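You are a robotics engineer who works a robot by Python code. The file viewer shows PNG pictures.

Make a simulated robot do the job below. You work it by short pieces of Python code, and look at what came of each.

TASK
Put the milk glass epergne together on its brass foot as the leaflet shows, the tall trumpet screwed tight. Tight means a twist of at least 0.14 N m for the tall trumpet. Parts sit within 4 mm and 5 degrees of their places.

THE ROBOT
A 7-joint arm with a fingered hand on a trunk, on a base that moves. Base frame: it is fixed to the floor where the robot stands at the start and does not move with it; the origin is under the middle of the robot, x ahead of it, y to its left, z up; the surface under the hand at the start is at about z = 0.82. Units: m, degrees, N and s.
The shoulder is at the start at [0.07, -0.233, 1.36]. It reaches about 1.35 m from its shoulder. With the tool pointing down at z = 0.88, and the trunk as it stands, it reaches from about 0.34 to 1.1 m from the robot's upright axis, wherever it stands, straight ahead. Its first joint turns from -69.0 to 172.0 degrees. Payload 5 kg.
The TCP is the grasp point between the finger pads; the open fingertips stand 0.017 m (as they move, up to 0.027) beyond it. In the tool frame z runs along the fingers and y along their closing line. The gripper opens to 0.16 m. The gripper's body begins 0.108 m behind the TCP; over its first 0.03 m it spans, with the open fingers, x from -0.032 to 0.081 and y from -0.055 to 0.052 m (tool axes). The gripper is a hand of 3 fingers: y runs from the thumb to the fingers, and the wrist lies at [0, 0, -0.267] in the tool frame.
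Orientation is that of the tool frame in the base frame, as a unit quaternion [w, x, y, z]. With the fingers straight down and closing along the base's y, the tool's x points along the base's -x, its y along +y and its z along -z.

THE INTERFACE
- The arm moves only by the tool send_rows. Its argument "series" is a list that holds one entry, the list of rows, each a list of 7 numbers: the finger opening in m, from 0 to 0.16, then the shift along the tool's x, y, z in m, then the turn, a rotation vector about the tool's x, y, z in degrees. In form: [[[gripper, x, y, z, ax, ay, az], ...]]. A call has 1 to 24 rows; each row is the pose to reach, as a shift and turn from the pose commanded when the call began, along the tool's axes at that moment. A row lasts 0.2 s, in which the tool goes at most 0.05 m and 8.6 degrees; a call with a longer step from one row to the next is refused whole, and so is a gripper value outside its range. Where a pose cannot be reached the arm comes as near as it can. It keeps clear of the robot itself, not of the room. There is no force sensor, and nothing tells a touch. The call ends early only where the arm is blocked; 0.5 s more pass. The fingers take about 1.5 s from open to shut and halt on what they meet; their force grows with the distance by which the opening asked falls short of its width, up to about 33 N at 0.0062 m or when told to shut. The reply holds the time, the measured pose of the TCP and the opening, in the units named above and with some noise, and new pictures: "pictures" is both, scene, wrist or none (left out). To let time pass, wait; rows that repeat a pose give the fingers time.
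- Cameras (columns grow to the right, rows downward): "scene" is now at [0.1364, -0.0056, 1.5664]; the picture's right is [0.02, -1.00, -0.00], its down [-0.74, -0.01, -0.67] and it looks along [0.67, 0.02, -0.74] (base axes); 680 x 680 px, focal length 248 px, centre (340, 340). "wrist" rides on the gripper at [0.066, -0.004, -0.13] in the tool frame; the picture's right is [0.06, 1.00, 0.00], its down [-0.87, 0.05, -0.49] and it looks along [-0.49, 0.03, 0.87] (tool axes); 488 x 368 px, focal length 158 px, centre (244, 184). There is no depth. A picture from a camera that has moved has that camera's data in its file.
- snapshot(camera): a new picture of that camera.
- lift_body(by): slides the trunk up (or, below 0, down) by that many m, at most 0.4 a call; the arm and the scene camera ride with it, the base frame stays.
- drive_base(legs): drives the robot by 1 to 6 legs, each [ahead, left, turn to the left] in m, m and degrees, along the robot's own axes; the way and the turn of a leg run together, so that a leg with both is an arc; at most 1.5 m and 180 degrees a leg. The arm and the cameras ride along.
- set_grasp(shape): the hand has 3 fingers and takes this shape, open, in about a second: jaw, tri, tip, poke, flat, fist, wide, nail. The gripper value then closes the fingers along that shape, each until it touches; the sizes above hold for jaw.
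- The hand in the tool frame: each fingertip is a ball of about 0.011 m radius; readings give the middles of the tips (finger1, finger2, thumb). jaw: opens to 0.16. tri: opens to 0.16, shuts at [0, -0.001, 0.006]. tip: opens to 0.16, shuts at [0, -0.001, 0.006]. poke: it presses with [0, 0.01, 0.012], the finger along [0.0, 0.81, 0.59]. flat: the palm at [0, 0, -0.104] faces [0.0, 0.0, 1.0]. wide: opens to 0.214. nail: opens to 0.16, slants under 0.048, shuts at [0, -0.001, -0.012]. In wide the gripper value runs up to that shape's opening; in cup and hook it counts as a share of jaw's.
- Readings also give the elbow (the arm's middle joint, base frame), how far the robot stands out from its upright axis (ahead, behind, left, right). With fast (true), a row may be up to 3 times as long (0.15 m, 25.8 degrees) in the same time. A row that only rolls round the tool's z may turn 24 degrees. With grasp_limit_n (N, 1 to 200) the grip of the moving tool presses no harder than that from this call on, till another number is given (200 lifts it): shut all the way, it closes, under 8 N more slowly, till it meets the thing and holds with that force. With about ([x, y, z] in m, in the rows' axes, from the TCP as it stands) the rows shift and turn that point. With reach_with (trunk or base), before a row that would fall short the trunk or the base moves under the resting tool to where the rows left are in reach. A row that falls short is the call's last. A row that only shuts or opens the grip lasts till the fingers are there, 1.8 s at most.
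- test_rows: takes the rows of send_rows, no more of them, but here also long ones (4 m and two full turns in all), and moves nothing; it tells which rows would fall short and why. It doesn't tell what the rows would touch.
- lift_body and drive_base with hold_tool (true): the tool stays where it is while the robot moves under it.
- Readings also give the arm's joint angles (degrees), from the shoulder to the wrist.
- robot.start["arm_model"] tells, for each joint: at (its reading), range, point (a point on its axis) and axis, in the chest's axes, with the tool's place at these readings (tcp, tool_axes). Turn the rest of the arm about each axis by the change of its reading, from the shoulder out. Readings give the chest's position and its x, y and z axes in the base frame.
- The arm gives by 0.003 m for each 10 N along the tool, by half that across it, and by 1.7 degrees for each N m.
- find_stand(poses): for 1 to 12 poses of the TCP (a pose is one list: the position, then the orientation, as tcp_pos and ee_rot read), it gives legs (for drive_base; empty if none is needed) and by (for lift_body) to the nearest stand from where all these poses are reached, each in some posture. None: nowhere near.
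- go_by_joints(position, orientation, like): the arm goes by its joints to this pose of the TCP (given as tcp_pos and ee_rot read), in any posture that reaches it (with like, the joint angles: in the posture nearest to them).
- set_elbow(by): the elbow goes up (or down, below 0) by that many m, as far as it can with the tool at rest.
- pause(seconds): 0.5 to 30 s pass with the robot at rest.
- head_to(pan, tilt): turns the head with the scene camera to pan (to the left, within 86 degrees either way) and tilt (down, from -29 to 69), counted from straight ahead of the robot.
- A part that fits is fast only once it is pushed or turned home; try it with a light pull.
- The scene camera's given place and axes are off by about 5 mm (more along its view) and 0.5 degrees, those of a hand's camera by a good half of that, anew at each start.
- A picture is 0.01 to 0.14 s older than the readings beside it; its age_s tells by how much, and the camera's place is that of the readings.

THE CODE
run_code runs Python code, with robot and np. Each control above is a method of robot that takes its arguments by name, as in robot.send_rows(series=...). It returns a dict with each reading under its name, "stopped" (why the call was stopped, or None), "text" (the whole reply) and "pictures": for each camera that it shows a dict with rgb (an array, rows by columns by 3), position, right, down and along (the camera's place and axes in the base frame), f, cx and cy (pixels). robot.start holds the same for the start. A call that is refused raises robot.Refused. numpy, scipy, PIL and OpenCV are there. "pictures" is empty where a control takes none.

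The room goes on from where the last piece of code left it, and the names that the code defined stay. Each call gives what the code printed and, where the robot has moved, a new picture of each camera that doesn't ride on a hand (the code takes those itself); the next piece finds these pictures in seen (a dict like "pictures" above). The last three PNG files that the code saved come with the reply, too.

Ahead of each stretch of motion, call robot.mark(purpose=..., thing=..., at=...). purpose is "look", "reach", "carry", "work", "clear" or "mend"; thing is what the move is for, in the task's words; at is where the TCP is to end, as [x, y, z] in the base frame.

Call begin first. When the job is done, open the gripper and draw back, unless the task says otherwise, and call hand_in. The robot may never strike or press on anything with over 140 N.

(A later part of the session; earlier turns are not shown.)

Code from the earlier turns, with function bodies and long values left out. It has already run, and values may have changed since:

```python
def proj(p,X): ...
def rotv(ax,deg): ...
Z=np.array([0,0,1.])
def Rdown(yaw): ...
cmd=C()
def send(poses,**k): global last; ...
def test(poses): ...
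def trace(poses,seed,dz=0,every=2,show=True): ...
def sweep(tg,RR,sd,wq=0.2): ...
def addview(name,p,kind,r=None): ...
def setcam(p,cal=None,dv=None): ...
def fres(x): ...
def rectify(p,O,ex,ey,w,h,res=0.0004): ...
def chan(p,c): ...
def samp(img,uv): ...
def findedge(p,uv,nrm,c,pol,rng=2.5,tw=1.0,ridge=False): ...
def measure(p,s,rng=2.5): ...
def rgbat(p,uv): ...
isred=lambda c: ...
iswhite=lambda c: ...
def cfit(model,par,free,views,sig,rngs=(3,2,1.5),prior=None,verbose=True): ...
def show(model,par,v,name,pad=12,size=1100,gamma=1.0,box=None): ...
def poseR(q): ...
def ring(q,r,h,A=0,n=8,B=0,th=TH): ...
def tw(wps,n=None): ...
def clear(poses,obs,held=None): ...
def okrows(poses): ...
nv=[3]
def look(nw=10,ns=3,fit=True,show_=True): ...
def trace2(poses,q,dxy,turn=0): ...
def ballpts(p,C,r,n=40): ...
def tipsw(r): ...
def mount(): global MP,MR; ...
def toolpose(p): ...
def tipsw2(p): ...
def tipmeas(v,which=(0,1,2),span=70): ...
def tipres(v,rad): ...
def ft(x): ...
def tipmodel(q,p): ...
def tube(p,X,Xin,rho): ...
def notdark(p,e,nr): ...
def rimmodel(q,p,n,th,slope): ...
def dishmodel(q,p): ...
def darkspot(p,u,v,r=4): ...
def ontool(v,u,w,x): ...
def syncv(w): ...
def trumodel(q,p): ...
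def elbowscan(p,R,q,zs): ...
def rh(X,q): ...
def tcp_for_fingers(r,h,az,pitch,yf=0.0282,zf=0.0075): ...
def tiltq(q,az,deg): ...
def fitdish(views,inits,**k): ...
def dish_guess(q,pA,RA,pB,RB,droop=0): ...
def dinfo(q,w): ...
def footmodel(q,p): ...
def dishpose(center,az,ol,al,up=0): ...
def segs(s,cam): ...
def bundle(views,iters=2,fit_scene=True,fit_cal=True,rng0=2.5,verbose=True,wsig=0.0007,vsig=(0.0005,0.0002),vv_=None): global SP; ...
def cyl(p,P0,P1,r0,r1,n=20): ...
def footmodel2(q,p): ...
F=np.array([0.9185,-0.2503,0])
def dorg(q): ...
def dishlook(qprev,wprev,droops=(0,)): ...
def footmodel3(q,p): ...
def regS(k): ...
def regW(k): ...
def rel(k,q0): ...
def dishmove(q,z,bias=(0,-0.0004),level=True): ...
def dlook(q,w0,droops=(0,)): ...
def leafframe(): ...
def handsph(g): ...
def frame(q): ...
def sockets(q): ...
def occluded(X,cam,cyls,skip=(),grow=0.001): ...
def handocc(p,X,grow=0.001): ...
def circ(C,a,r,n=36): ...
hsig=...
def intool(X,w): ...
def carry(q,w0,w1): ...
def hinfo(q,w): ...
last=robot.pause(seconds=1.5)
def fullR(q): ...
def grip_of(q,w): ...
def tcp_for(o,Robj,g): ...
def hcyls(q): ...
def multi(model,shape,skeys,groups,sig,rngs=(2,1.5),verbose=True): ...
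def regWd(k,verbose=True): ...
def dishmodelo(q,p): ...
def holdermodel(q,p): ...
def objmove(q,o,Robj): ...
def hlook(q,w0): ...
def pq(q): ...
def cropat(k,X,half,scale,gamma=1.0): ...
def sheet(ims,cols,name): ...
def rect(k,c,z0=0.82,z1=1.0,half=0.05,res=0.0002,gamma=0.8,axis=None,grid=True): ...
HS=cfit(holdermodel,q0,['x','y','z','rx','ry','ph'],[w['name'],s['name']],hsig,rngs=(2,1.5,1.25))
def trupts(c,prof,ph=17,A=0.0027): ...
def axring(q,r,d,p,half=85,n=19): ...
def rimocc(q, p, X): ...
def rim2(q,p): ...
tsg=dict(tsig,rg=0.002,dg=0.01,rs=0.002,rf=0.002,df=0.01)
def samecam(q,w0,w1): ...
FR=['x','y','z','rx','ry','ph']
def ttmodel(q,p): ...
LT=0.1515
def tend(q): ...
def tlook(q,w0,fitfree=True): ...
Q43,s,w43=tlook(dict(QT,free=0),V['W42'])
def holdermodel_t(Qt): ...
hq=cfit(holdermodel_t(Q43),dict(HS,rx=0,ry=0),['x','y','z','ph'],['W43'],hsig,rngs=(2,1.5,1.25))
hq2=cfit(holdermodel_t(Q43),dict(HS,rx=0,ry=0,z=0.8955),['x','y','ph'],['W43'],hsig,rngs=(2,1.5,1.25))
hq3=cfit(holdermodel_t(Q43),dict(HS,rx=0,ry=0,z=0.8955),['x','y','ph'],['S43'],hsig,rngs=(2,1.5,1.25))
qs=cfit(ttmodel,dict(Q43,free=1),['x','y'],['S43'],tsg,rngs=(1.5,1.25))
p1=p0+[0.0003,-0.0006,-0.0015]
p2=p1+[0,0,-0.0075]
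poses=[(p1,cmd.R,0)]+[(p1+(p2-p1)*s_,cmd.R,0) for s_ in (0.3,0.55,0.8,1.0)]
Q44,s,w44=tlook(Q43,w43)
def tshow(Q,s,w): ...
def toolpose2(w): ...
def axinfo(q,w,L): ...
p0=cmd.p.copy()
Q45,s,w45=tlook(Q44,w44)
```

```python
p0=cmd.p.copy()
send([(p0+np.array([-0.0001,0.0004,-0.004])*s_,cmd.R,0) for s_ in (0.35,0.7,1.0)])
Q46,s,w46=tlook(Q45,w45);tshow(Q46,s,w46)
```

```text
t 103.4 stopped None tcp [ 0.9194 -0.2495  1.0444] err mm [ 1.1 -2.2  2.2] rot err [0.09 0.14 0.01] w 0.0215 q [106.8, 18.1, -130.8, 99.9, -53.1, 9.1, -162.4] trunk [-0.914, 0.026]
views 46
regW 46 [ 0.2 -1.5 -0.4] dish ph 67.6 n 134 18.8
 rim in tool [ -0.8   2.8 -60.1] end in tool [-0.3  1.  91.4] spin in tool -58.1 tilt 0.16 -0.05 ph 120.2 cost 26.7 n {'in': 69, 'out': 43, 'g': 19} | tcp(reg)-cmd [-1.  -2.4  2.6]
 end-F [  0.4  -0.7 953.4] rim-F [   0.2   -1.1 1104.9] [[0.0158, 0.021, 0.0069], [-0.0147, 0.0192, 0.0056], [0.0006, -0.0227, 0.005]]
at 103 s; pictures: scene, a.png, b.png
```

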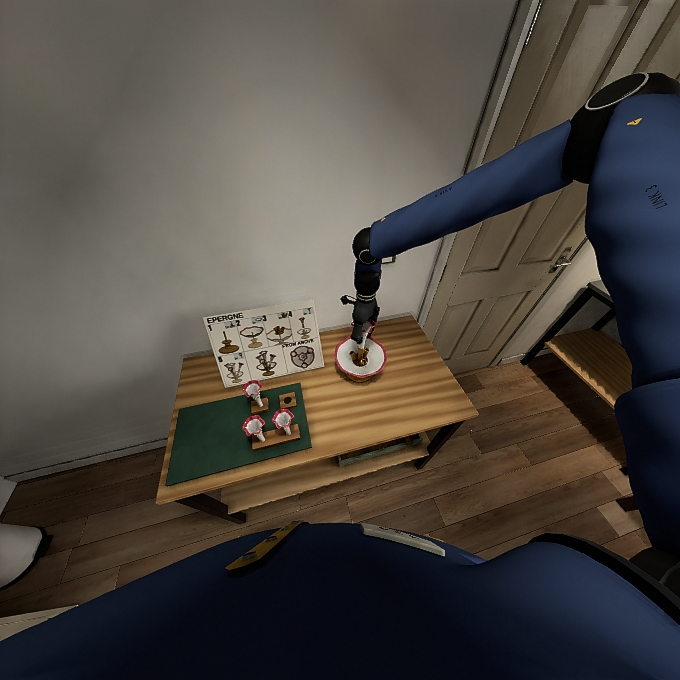

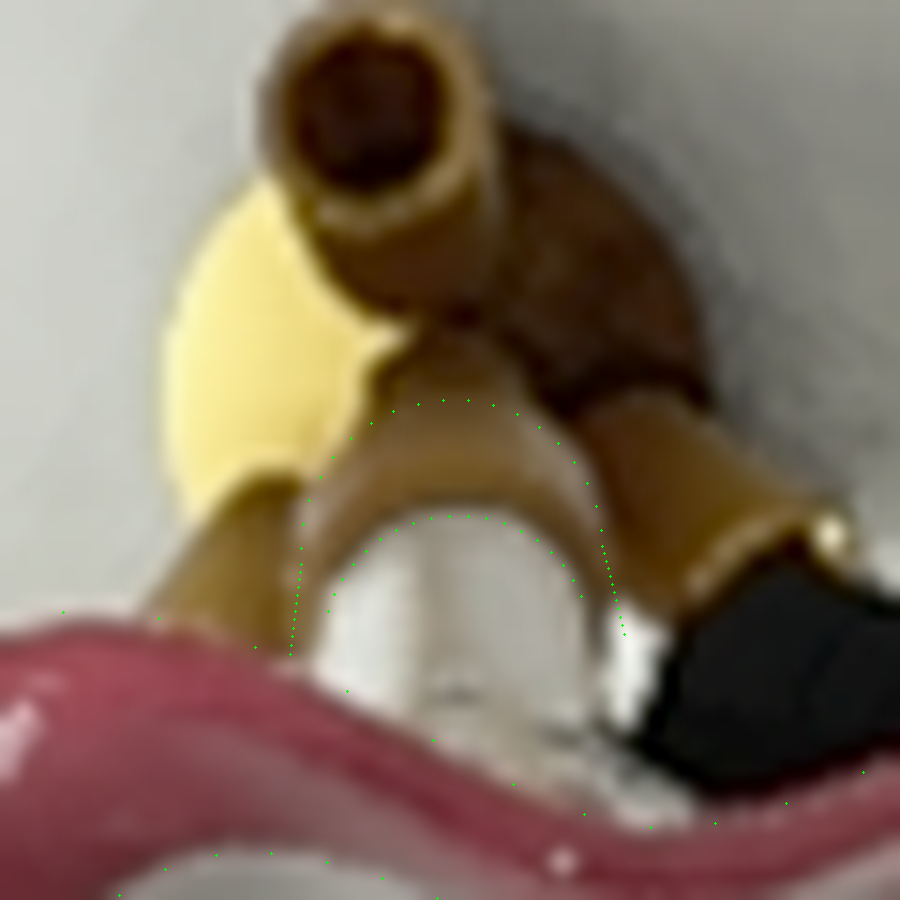

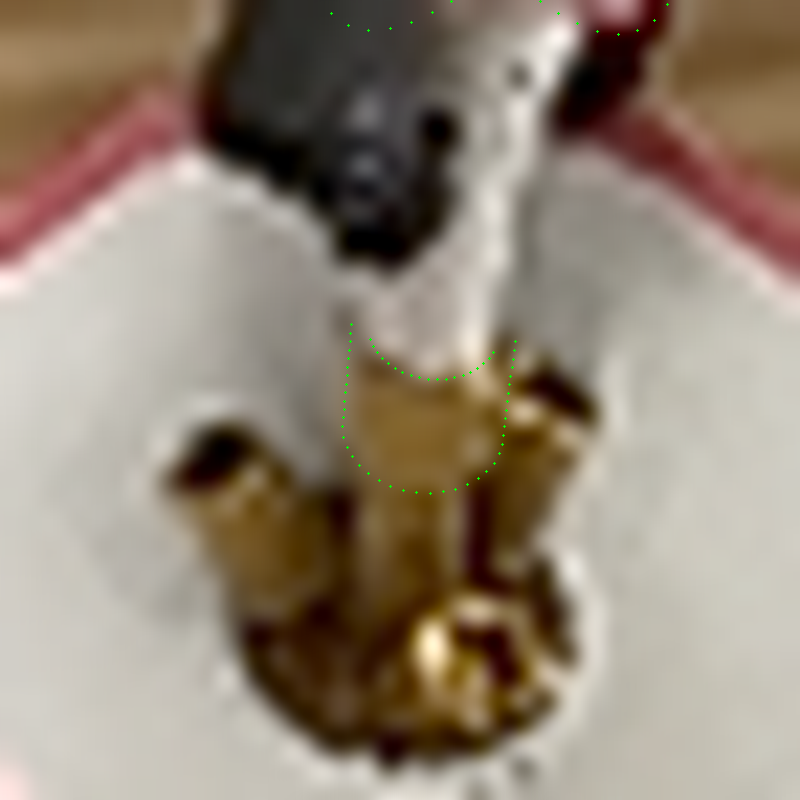

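```python
robot.mark(purpose='work',thing='tall trumpet',at=[0.9183,-0.2475,1.038])
def twist(ang,dz,c=None,step=8.2,g=0,ease=True,dxy=(0,0)):
    c=np.array([c[0],c[1],0]);n=int(np.ceil(abs(ang)/step+(0.9 if ease else 0)))
    w_=np.ones(n)
    if ease and n>2: w_[0]=0.6;w_[-1]=0.5
    s_=np.cumsum(w_)/w_.sum()
    return [(c+rotv(Z,ang*x)@(cmd.p-c)+np.array([dxy[0],dxy[1],dz])*x,rotv(Z,ang*x)@cmd.R,g) for x in s_]
AX=(cmd.p+cmd.R@np.array([-0.0006,0.002,0]))[:2];print(AX)
poses=twist(-60,0.0008,AX,dxy=(-0.0002,0.0003));AX=AX+[-0.0002,0.0003]
print(okrows(poses))
send(poses)
Q47,s,w47=tlook(Q46,w46);tshow(Q47,s,w47)
```

```text
[ 0.9198 -0.2488]
OK
t 105.6 stopped None tcp [ 0.9188 -0.2481  1.0447] err mm [-1.3 -1.6  1.7] rot err [ 0.3  -0.04  0.06] w 0.0219 q [101.3, 21.0, -122.0, 98.0, -61.8, 6.5, -106.1] trunk [-0.914, 0.026]
views 47
regW 47 [ 0.3 -1.5  0.8] dish ph 67.0 n 123 12.1
 rim in tool [ -1.1   3.1 -60.1] end in tool [ 0.4  0.9 91.3] spin in tool -58.6 tilt 0.19 -0.34 ph 60.7 cost 34.8 n {'in': 67, 'out': 58, 'g': 19} | tcp(reg)-cmd [-1.5 -1.6  1.3]
 end-F [  0.3   0.3 953. ] rim-F [  -0.6   -0.2 1104.5] [[0.0158, 0.021, 0.0069], [-0.0147, 0.0192, 0.0056], [0.0006, -0.0227, 0.005]]
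at 106 s; pictures: scene, a.png, b.png
```

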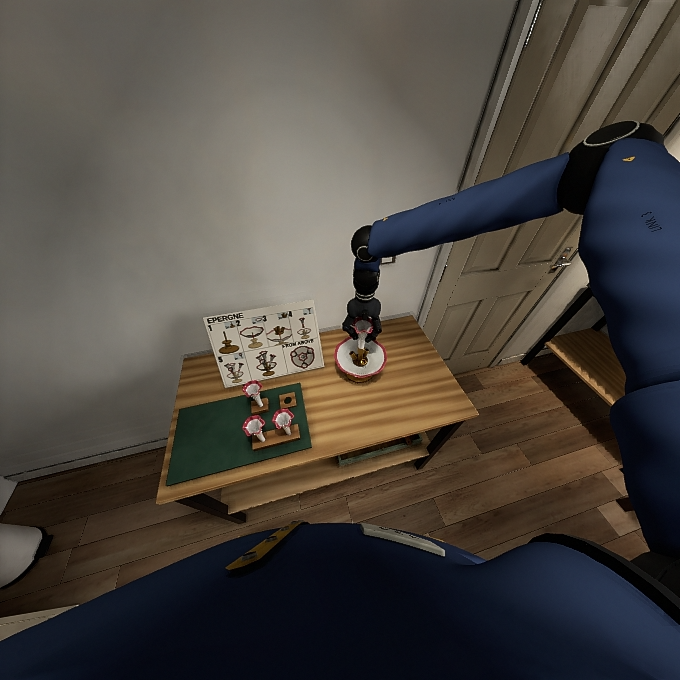

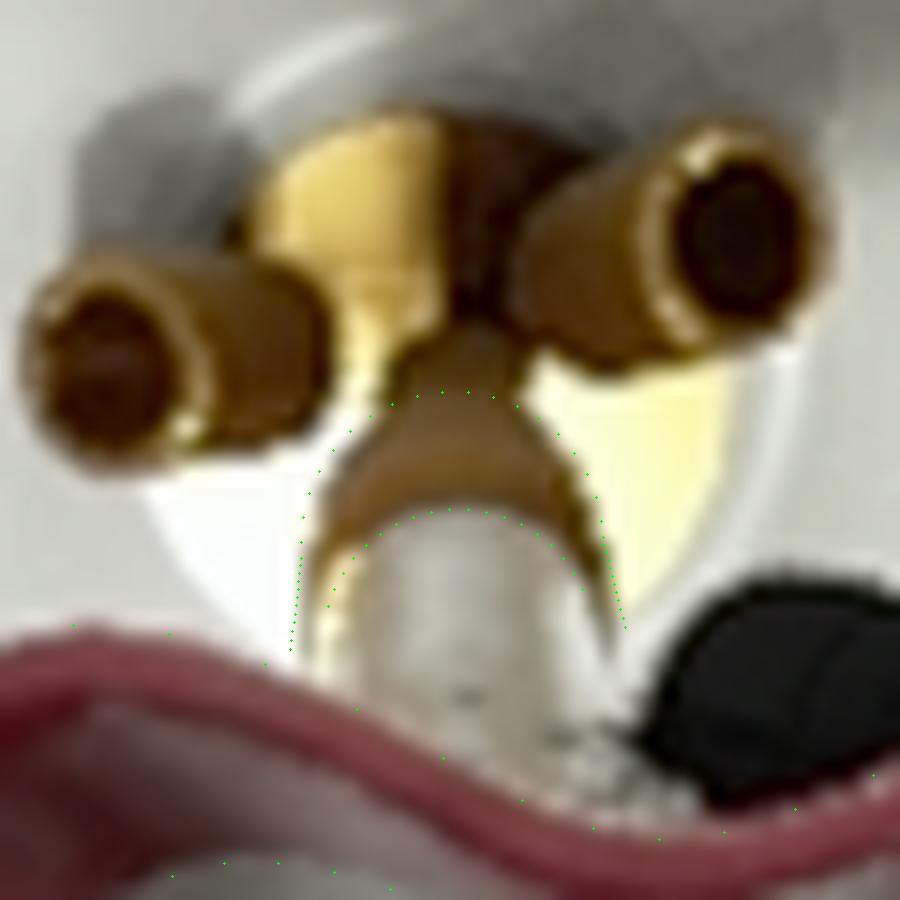

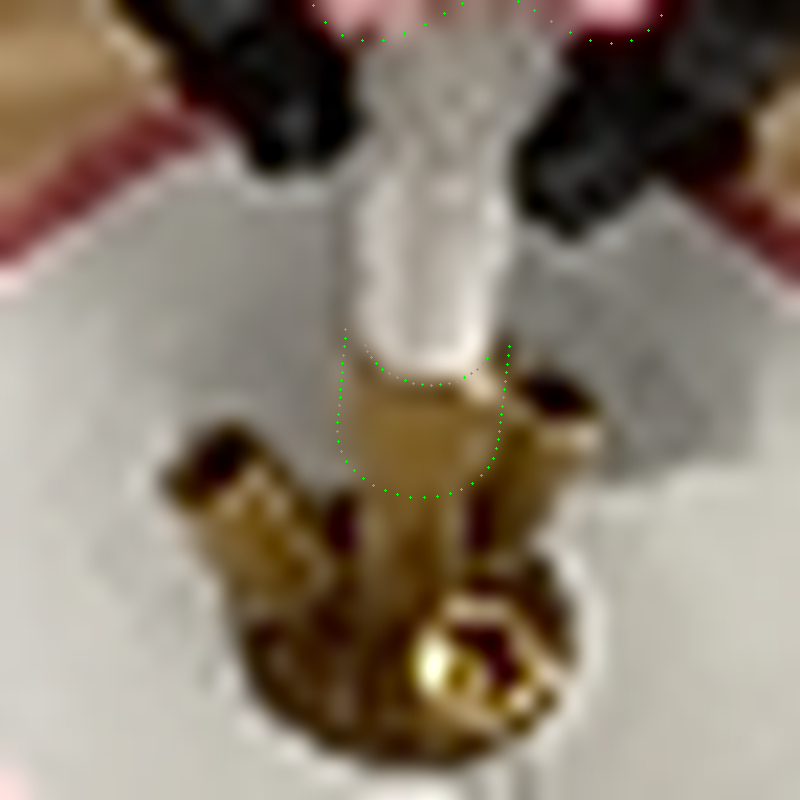

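```python
poses=twist(-130,-0.0005,AX)
print(okrows(poses))
send(poses,grasp_limit_n=14)
Q48,s,w48=tlook(Q47,w47);tshow(Q48,s,w48)
```

```text
OK
t 109.4 stopped None tcp [ 0.9242 -0.2504  1.043 ] err mm [ 3.4 -0.2  0.5] rot err [-0.   -0.12 -0.2 ] w 0.0228 q [93.0, 25.4, -109.6, 96.5, -71.1, 0.9, 19.3] trunk [-0.914, 0.026]
views 48
regW 48 [-1.6  1.2  0.6] dish ph 66.7 n 130 16.2
 rim in tool [ -1.2   2.5 -60.4] end in tool [ 0.6  0.9 91. ] spin in tool -57.9 tilt -0.33 0.34 ph -70.2 cost 33.3 n {'in': 60, 'out': 58, 'g': 19} | tcp(reg)-cmd [-0.4 -1.   0.9]
 end-F [  0.1   0.1 952.4] rim-F [   1.     1.  1103.9] [[0.0155, 0.021, 0.0062], [-0.0147, 0.0192, 0.0056], [0.0001, -0.0242, 0.0049]]
at 109 s; pictures: scene, a.png, b.png
```

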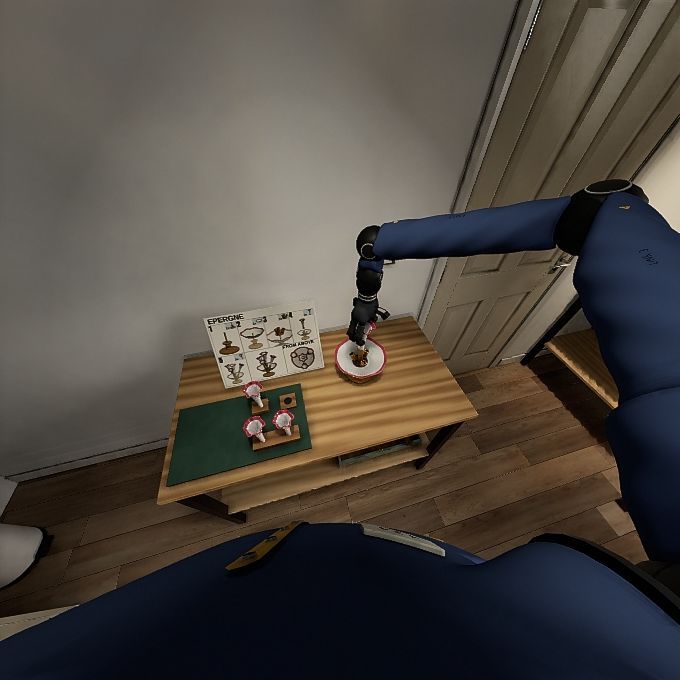

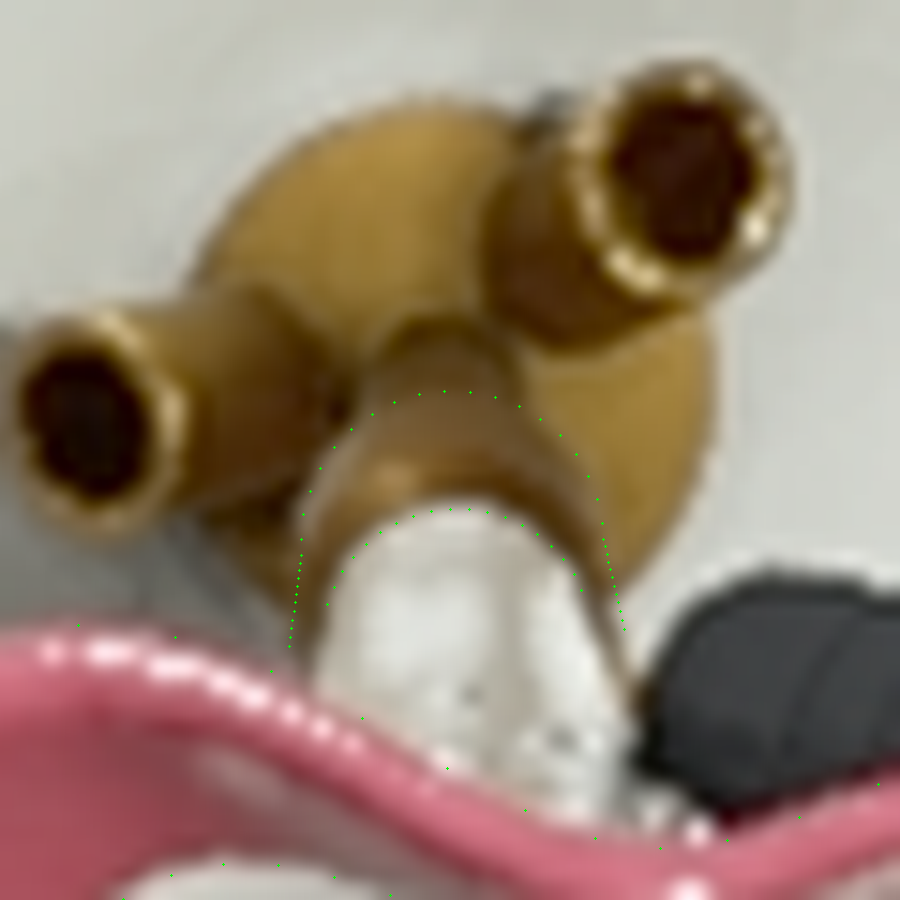

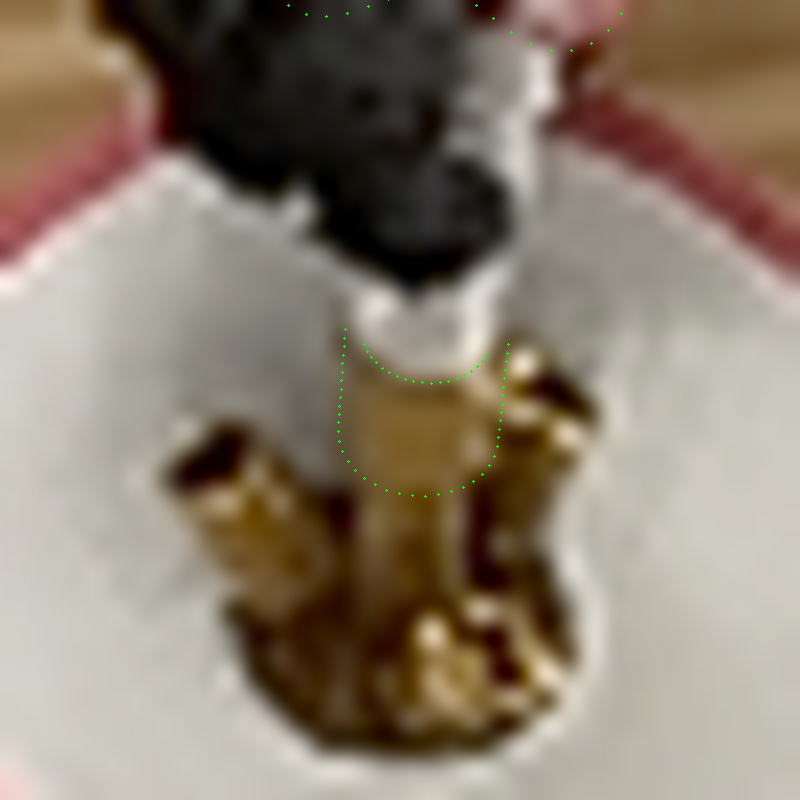

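```python
print(last["joints allow a turn about the tool's z of"])
poses=twist(-140,-0.0009,AX,dxy=(-0.0002,-0.0002));AX=AX+[-0.0002,-0.0002]
print(okrows(poses))
send(poses)
Q49,s,w49=tlook(Q48,w48);tshow(Q49,s,w49)
```

```text
[150.0, -200.0]
OK
t 113.4 stopped None tcp [ 0.9188 -0.251   1.0436] err mm [ 1.4 -2.9  2. ] rot err [-0.17  0.22  0.11] w 0.022 q [92.4, 25.2, -108.8, 97.4, -72.3, -1.1, 160.0] trunk [-0.918, 0.022]
views 49
regW 49 [ 0.7 -1.1  0.1] dish ph 67.5 n 129 22.0
 rim in tool [ -1.3   2.8 -60.8] end in tool [-0.1  1.2 90.7] spin in tool -58.3 tilt 0.16 0.01 ph 150.5 cost 23.5 n {'in': 62, 'out': 40, 'g': 19} | tcp(reg)-cmd [-0.5 -2.2  1. ]
 end-F [  0.5  -0.5 952. ] rim-F [   0.5   -1.  1103.5] [[0.0151, 0.0204, 0.0079], [-0.0147, 0.0192, 0.0056], [0.0001, -0.0242, 0.0049]]
at 113 s; pictures: scene, a.png, b.png
```

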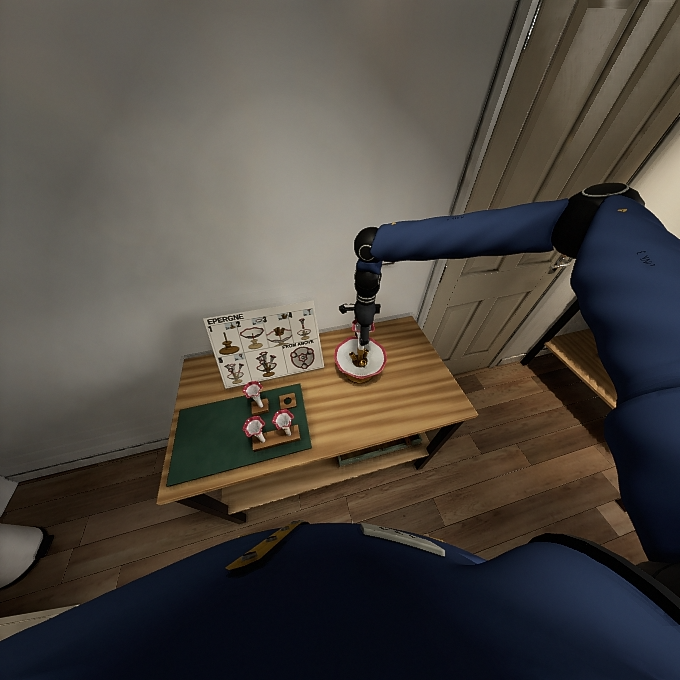

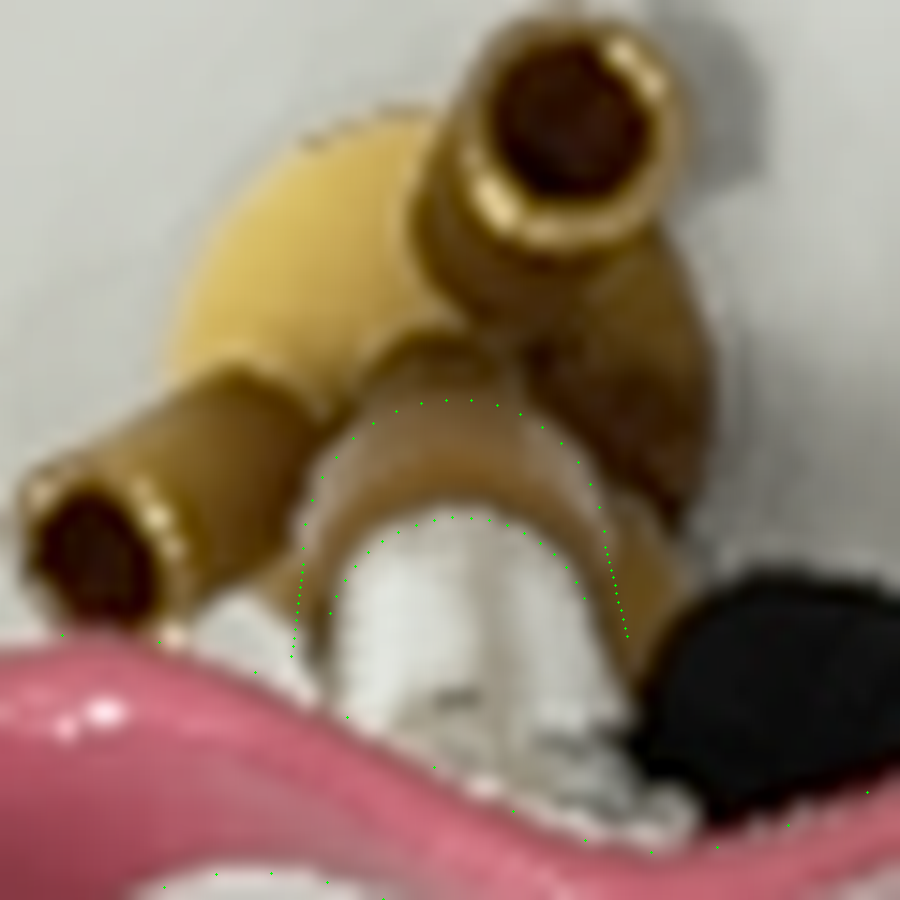

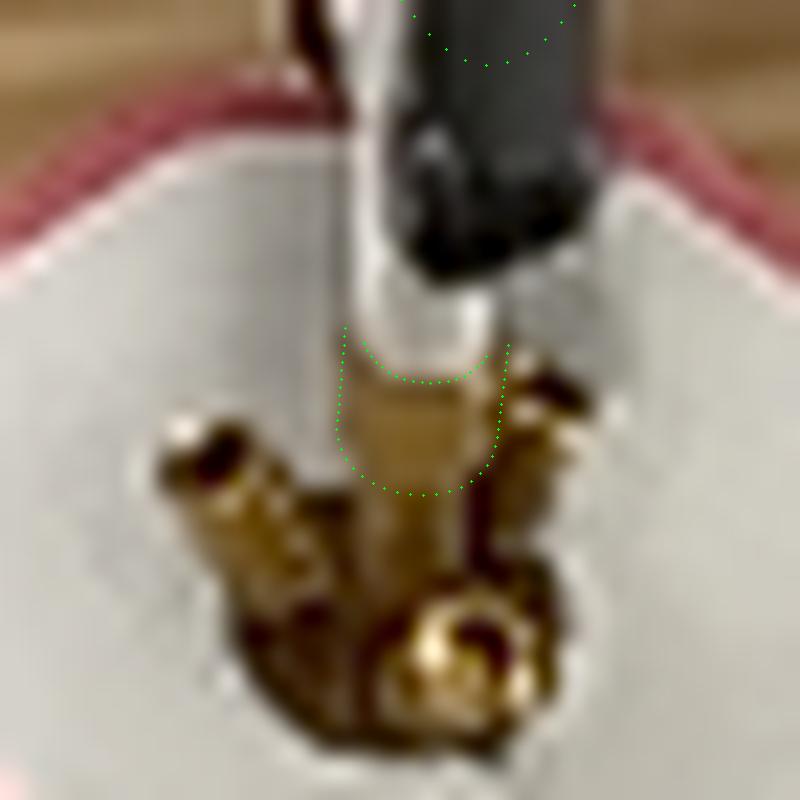

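```python
p0=cmd.p.copy()
send([(p0+[0,0,0.0025],cmd.R,0),(p0+[0,0,0.005],cmd.R,0)])
Q50,s,w50=tlook(Q49,w49)
```

```text
t 113.9 stopped None tcp [ 0.9187 -0.251   1.0441] err mm [ 1.3 -2.9 -2.5] rot err [-0.17  0.22  0.11] w 0.0222 q [92.5, 25.3, -108.7, 97.6, -72.4, -1.1, 160.0] trunk [-0.918, 0.022]
views 50
regW 50 [ 0.7 -1.2  0. ] dish ph 67.5 n 133 23.8
 rim in tool [ -1.3   2.8 -60.3] end in tool [-0.5  1.3 91.1] spin in tool -58.1 tilt -0.0 0.05 ph 150.3 cost 25.2 n {'in': 63, 'out': 43, 'g': 19} | tcp(reg)-cmd [-0.6 -2.3 -3.5]
 end-F [  0.4  -1.  952. ] rim-F [   0.6   -1.  1103.5] [[0.0151, 0.0204, 0.0079], [-0.0158, 0.0215, 0.0055], [0.0001, -0.0242, 0.0049]]
at 114 s; pictures: scene
```

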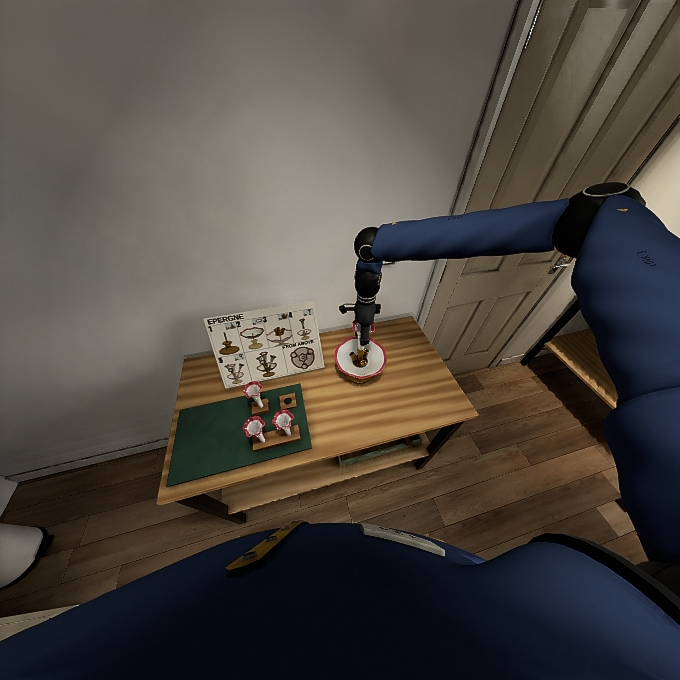

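```python
def yawof(R): return (np.degrees(np.arctan2(R[1,1],R[0,1]))-90)%360
y0=yawof(cmd.R);print(y0)
AX=np.array([0.9196,-0.2488]);zg=cmd.p[2]-0.003
def rolls(ang,step=23.5,g=None):
    n=int(np.ceil(abs(ang)/step+0.9));w_=np.ones(n);w_[0]=0.6;w_[-1]=0.5;s_=np.cumsum(w_)/w_.sum()
    return [(cmd.p.copy(),cmd.R@rotv([0,0,1],-ang*x),cmd.g if g is None else g(x)) for x in s_]
pc=np.r_[AX,zg]
send([((cmd.p+pc)/2,cmd.R,0.04),(pc,Rdown(y0),0.07),(pc,Rdown(y0),0.10)])
poses=rolls(300,g=lambda x:0.10 if x<0.9 else (0.085 if x<0.99 else 0.07))
print(okrows(poses),len(poses),yawof(poses[-1][1]))
send(poses)
Q51,s,w51=(lambda s_,w_:(None,s_,w_))(*look());regS(nv[0]);regWd(nv[0])
Q51=cfit(ttmodel,Q50,FR,[w51['name']],tsg,rngs=(5,3,2,1.5,1.25),verbose=False);axinfo(Q51,w51,LT);print((dorg(Q51)-F)*1000,(tend(Q51)-F)*1000)
show(ttmodel,Q51,w51['name'],'a.png',size=900,gamma=0.7)
```

```text
272.00131437867225
t 115.6 stopped None tcp [ 0.919  -0.2502  1.0432] err mm [-0.6 -1.4 -0.4] rot err [-0.24 -0.09  0.27] w 0.0981 q [92.4, 25.1, -108.6, 96.8, -72.6, -0.4, 159.4] trunk [-0.918, 0.022]
(row 9: joint 5, 7 at its end (1 is at the shoulder) 14 212.00131437867225
t 119.0 stopped None tcp [ 0.9205 -0.2499  1.0435] err mm [ 0.9 -1.1 -0.1] rot err [0.05 0.25 0.27] w 0.0753 q [113.0, 11.2, -143.8, 100.2, -38.9, 14.5, -127.2] trunk [-0.918, 0.022]
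views 51
regW 51 [ 0.4 -1.6 -0.1] dish ph 67.5 n 106 11.0
 rim in tool [ -1.3  -0.3 -60.7] end in tool [ 0.6 -1.  90.7] spin in tool -118.2 tilt 0.67 -0.11 ph 150.5 cost 29.8 n {'in': 62, 'out': 43, 'g': 19} | tcp(reg)-cmd [-0.1 -2.1 -0.5]
[   0.1097   -1.1311 1103.9268] [  0.3902   0.6277 952.4373]
at 119 s; pictures: scene, w.png, a.png
```

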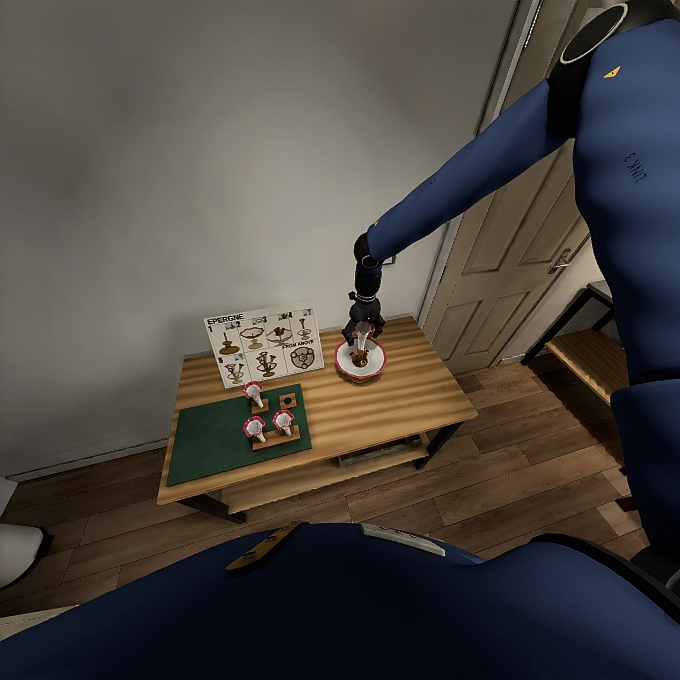

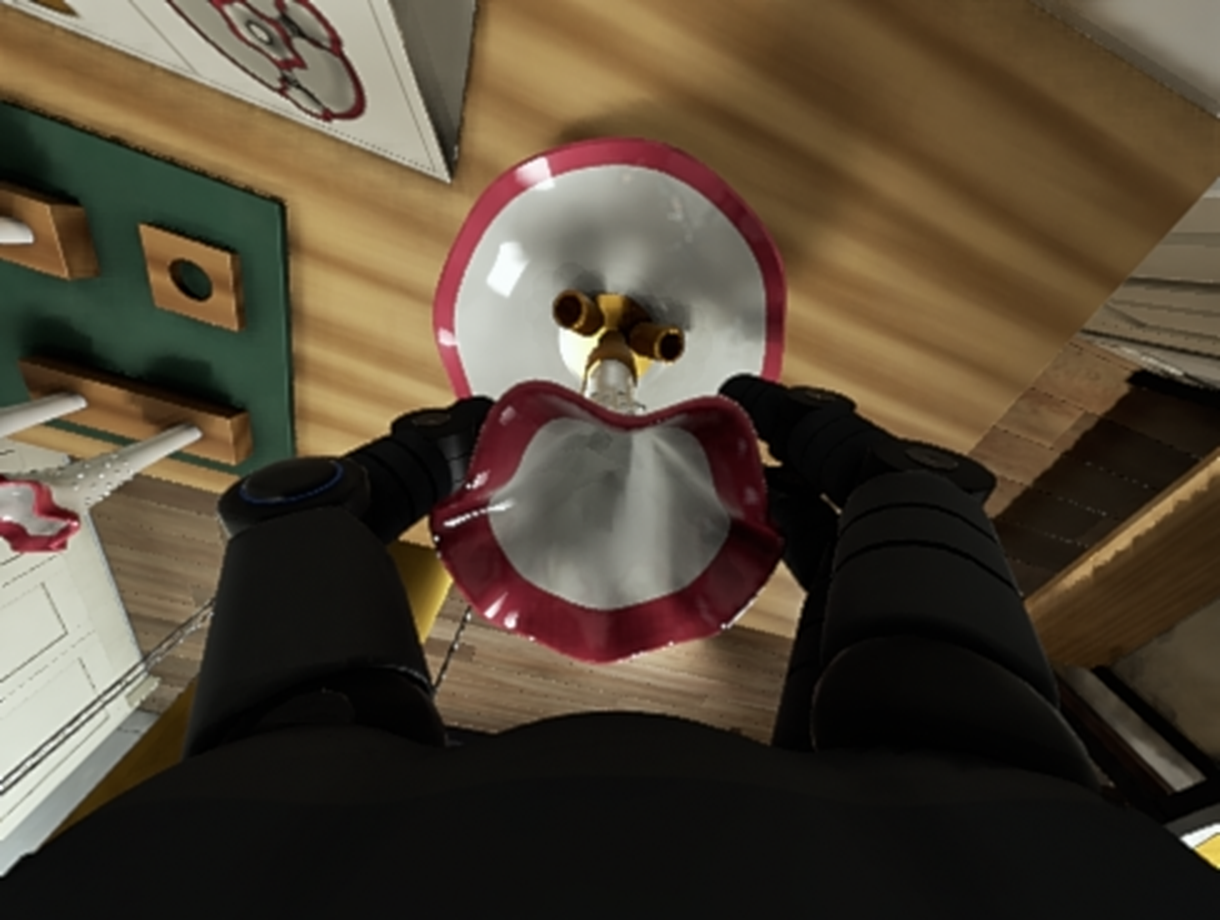

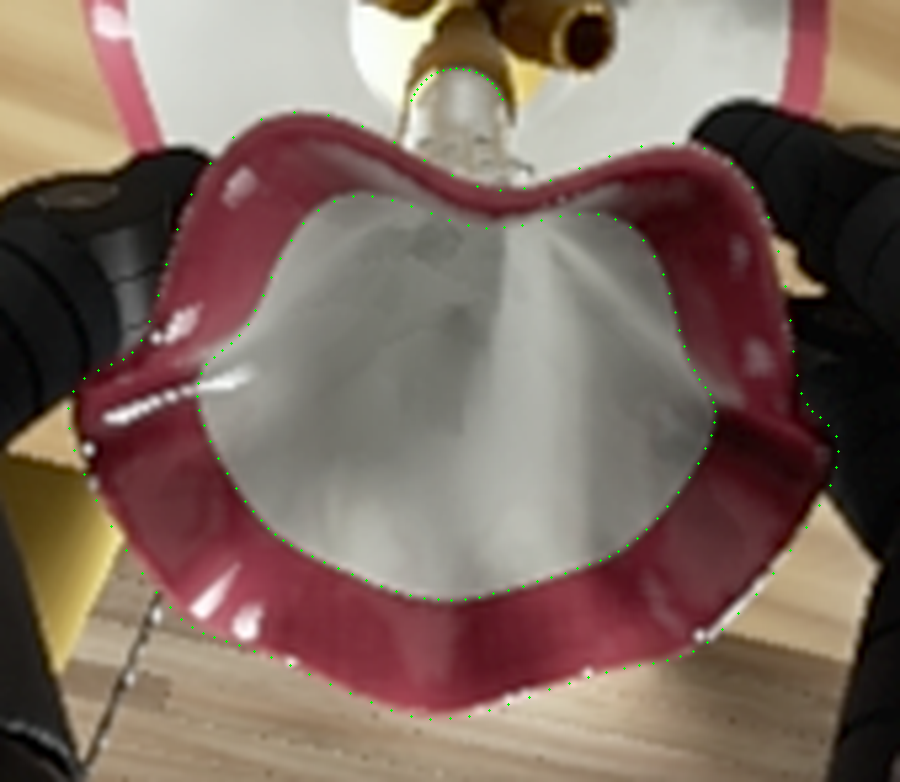

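```python
def tlook2(q,w0,held=True):
    s,w=look(show_=False);regS(nv[0]);regWd(nv[0],False)
    q0=samecam(q,w0,w) if held else q
    q1=cfit(ttmodel,q0,FR,[w['name']],tsg,rngs=(4,3,2,1.5,1.25),verbose=False);axinfo(q1,w,LT)
    slip=(q1['ph']-q0['ph']+180)%360-180
    print(' end-F',np.round((tend(q1)-F)*1000,1),'rim-F',np.round((dorg(q1)-F)*1000,1),'slip',round(slip,1),last['fingertips'])
    return q1,s,w,slip
send([(cmd.p.copy(),cmd.R,0.0)],grasp_limit_n=9)
Q52,s,w52,sl=tlook2(Q51,w51)
poses=rolls(-140,step=16)
print(okrows(poses))
send(poses)
Q53,s,w53,sl=tlook2(Q52,w52);tshow(Q53,s,w53)
```

```text
t 121.1 stopped None tcp [ 0.9203 -0.2485  1.0431] err mm [ 0.7  0.3 -0.5] rot err [-0.14  0.08  0.05] w 0.0237 q [113.0, 11.1, -143.9, 100.3, -39.0, 14.5, -126.9] trunk [-0.918, 0.022]
views 52
 rim in tool [ -1.5   0.3 -60.1] end in tool [ 0.1 -0.5 91.3] spin in tool -118.8 tilt 0.47 -0.29 ph 150.9 cost 30.9 n {'in': 65, 'out': 43, 'g': 19} | tcp(reg)-cmd [-0.6 -1.5 -0.2]
 end-F [  0.2   0.3 952.1] rim-F [  -0.5   -0.9 1103.6] slip 0.6 [[0.0144, 0.0213, 0.0073], [-0.0147, 0.0207, 0.0079], [-0.0001, -0.0281, 0.0051]]
OK
t 123.6 stopped None tcp [ 0.9206 -0.2498  1.0424] err mm [ 1.  -1.  -1.2] rot err [-0.07  0.09 -0.23] w 0.0245 q [94.9, 24.3, -113.0, 97.1, -68.7, 1.6, 0.7] trunk [-0.918, 0.022]
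views 53
 rim in tool [ -1.3   0.1 -60.3] end in tool [-0.6  0.1 91.2] spin in tool -119.2 tilt -0.41 0.12 ph 11.1 cost 37.0 n {'in': 69, 'out': 60, 'g': 19} | tcp(reg)-cmd [-1.2 -1.5 -1.1]
 end-F [ -0.1   0.4 951.3] rim-F [   0.2    1.5 1102.8] slip 0.4 [[0.0154, 0.0187, 0.0062], [-0.0153, 0.0187, 0.0059], [0.0003, -0.0261, 0.0049]]
at 124 s; pictures: scene, a.png, b.png
```

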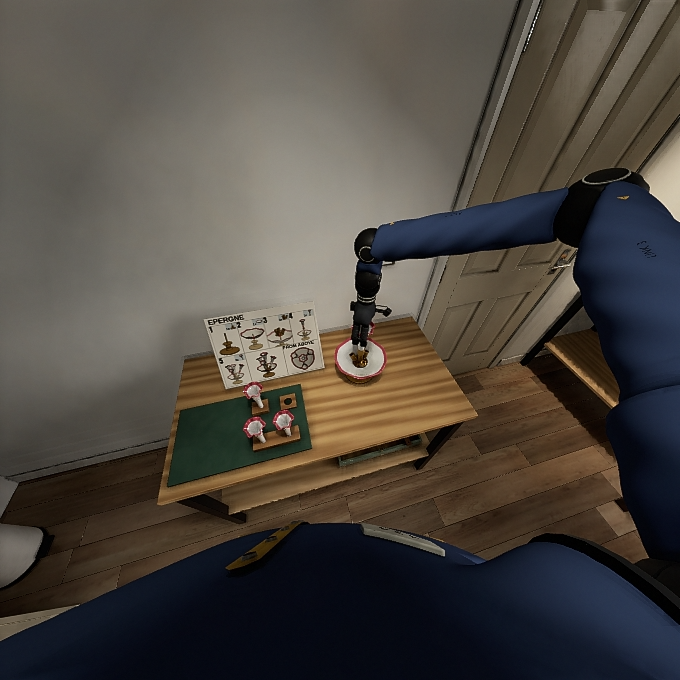

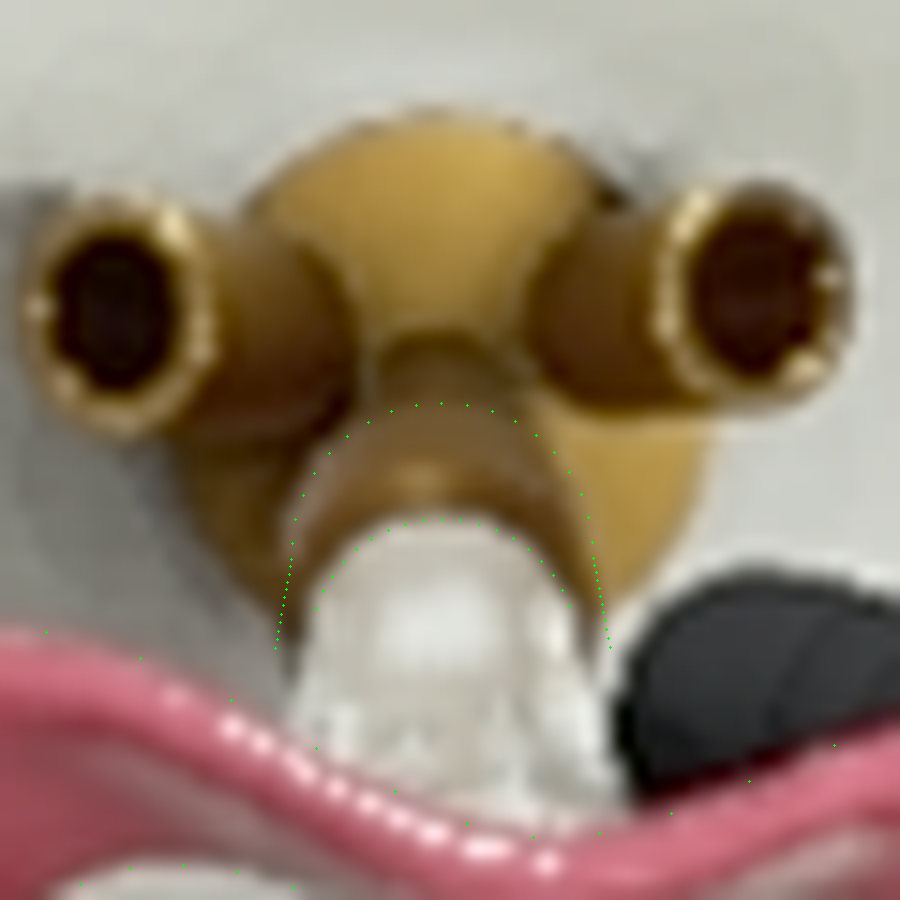

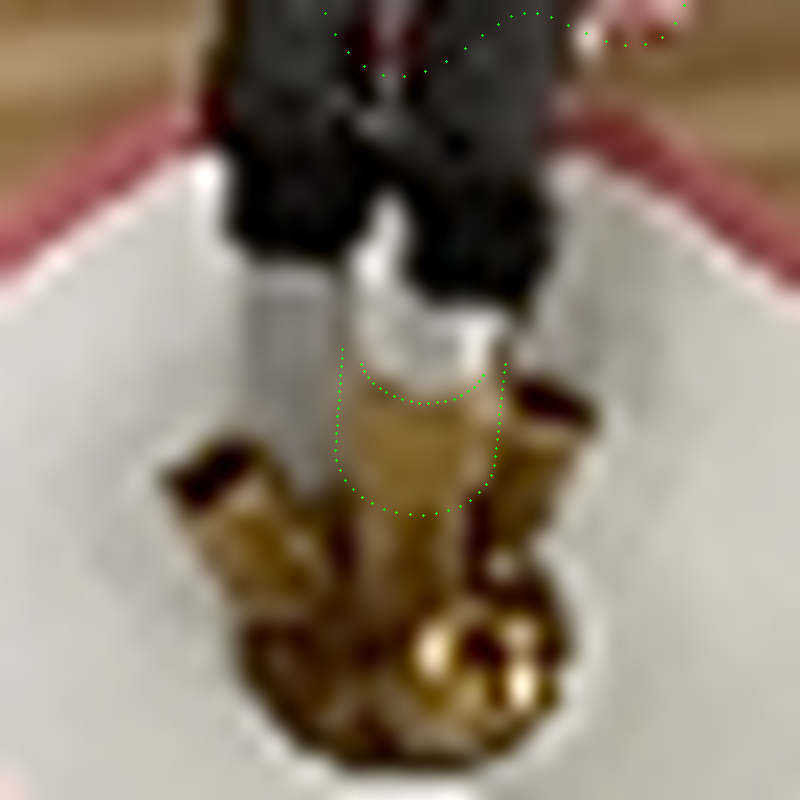

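```python
poses=rolls(-160,step=16)
print(okrows(poses))
send(poses)
Q54,s,w54,sl=tlook2(Q53,w53);tshow(Q54,s,w54)
```

```text
OK
t 126.7 stopped None tcp [ 0.919  -0.2495  1.0435] err mm [-0.6 -0.7 -0.1] rot err [ 0.08 -0.08  0.11] w 0.0244 q [92.7, 25.1, -109.5, 97.0, -71.4, -0.2, 159.7] trunk [-0.918, 0.022]
views 54
 rim in tool [ -1.8   1.1 -60. ] end in tool [-1.8  0.6 91.5] spin in tool -121.5 tilt 0.15 0.07 ph -146.4 cost 23.0 n {'in': 64, 'out': 40, 'g': 18} | tcp(reg)-cmd [-1.7 -0.8 -1.2]
 end-F [  0.3  -0.8 951. ] rim-F [   0.5   -1.2 1102.5] slip 2.2 [[0.015, 0.0198, 0.0064], [-0.0144, 0.0202, 0.0061], [-0.0005, -0.0256, 0.004]]
at 127 s; pictures: scene, a.png, b.png
```

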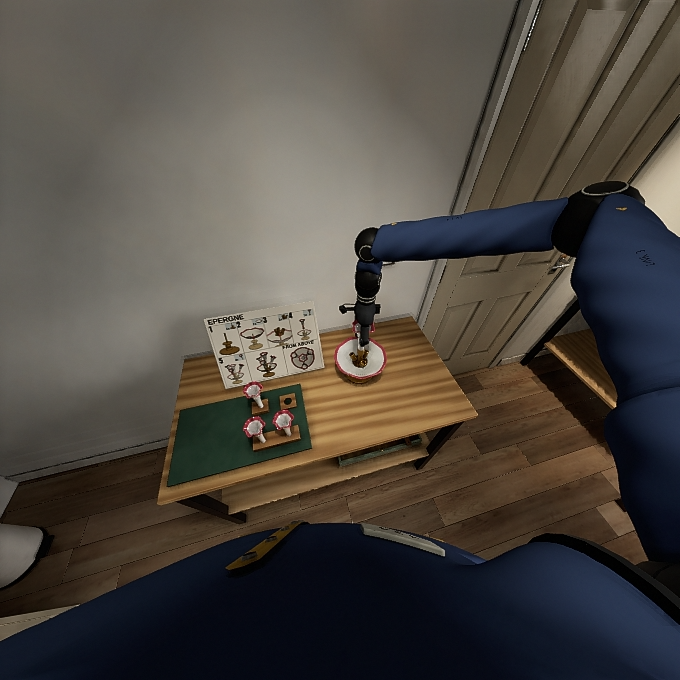

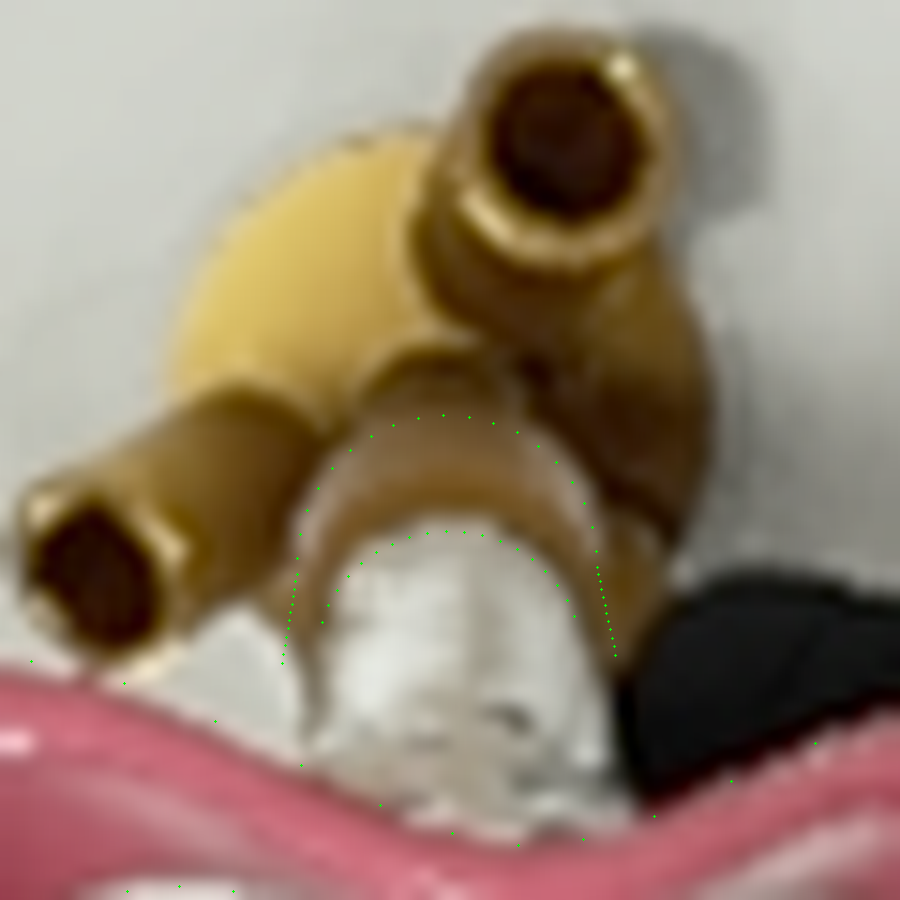

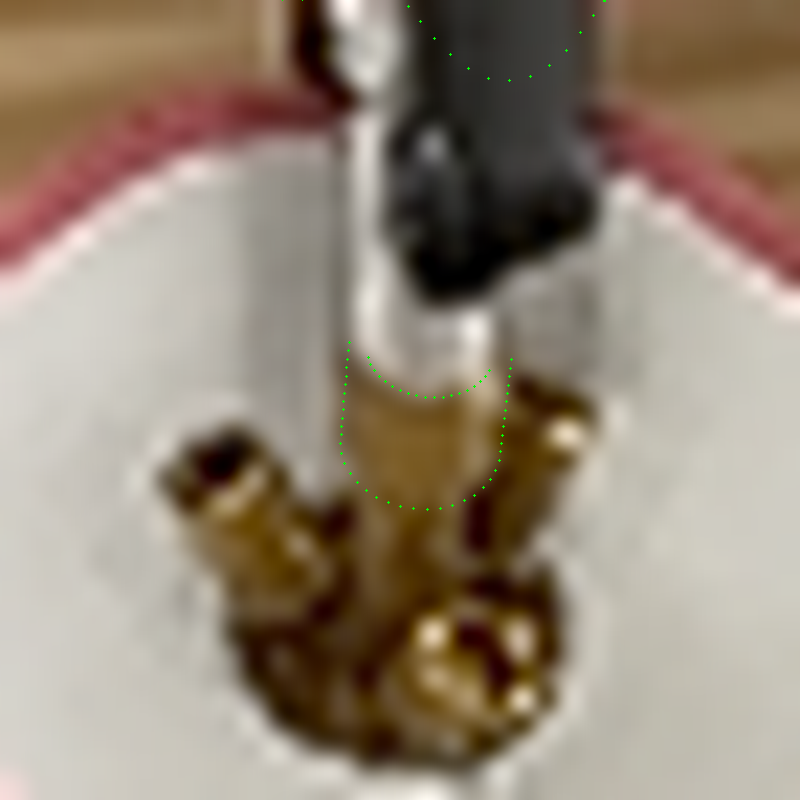

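```python
def regrip(Q,dz=-0.0012,back=300,lim=9):
    pc=cmd.p+[0,0,dz];R0=cmd.R.copy()
    send([(pc,R0,0.06),(pc,R0,0.10)])
    send(rolls(back,g=lambda x:0.10 if x<0.9 else (0.085 if x<0.99 else 0.07))+[(cmd.p.copy(),cmd.R@rotv([0,0,1],-back),0.0)],grasp_limit_n=lim)
    Q1,s,w,sl=tlook2(Q,None,held=False);return Q1,s,w
Q55,s,w55=regrip(Q54)
send(rolls(-45,step=14))
Q56,s,w56,sl=tlook2(Q55,w55);tshow(Q56,s,w56)
```

```text
t 129.0 stopped None tcp [ 0.9188 -0.2499  1.0431] err mm [-0.8 -1.1  0.7] rot err [ 0.16 -0.16  0.11] w 0.0976 q [92.7, 25.2, -109.5, 97.0, -71.4, -0.3, 159.6] trunk [-0.918, 0.022]
t 134.5 stopped None tcp [ 0.9193 -0.2508  1.042 ] err mm [-0.3 -2.  -0.4] rot err [-0.16 -0.28  0.16] w 0.0245 q [112.8, 11.3, -143.8, 100.6, -39.0, 13.7, -127.1] trunk [-0.918, 0.022]
views 55
 rim in tool [  0.2   0.8 -60.6] end in tool [ 1.2 -0.3 90.9] spin in tool 178.4 tilt 0.44 -0.34 ph -146.1 cost 31.1 n {'in': 63, 'out': 44, 'g': 19} | tcp(reg)-cmd [-2.  -2.1 -0.3]
 end-F [  0.4   0.1 951.3] rim-F [  -0.5   -1.  1102.8] slip 0.2 [[0.0154, 0.0222, 0.0063], [-0.0148, 0.0188, 0.0058], [0.0001, -0.0264, 0.005]]
t 136.0 stopped None tcp [ 0.92   -0.2491  1.0415] err mm [ 0.4 -0.3 -0.9] rot err [-0.1   0.13  0.26] w 0.0234 q [101.6, 20.9, -123.7, 98.1, -59.7, 6.5, -91.1] trunk [-0.918, 0.022]
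views 56
 rim in tool [ -0.1   0.9 -60.9] end in tool [ 1.2 -0.1 90.6] spin in tool 178.2 tilt 0.16 -0.49 ph 169.0 cost 18.0 n {'in': 65, 'out': 44, 'g': 17} | tcp(reg)-cmd [-1.7 -1.1 -1.3]
 end-F [  0.4   0.1 950.6] rim-F [  -0.8   -0.4 1102.1] slip 0.2 [[0.0154, 0.0222, 0.0063], [-0.0147, 0.0186, 0.0058], [-0.0004, -0.0246, 0.0048]]
at 136 s; pictures: scene, a.png, b.png
```

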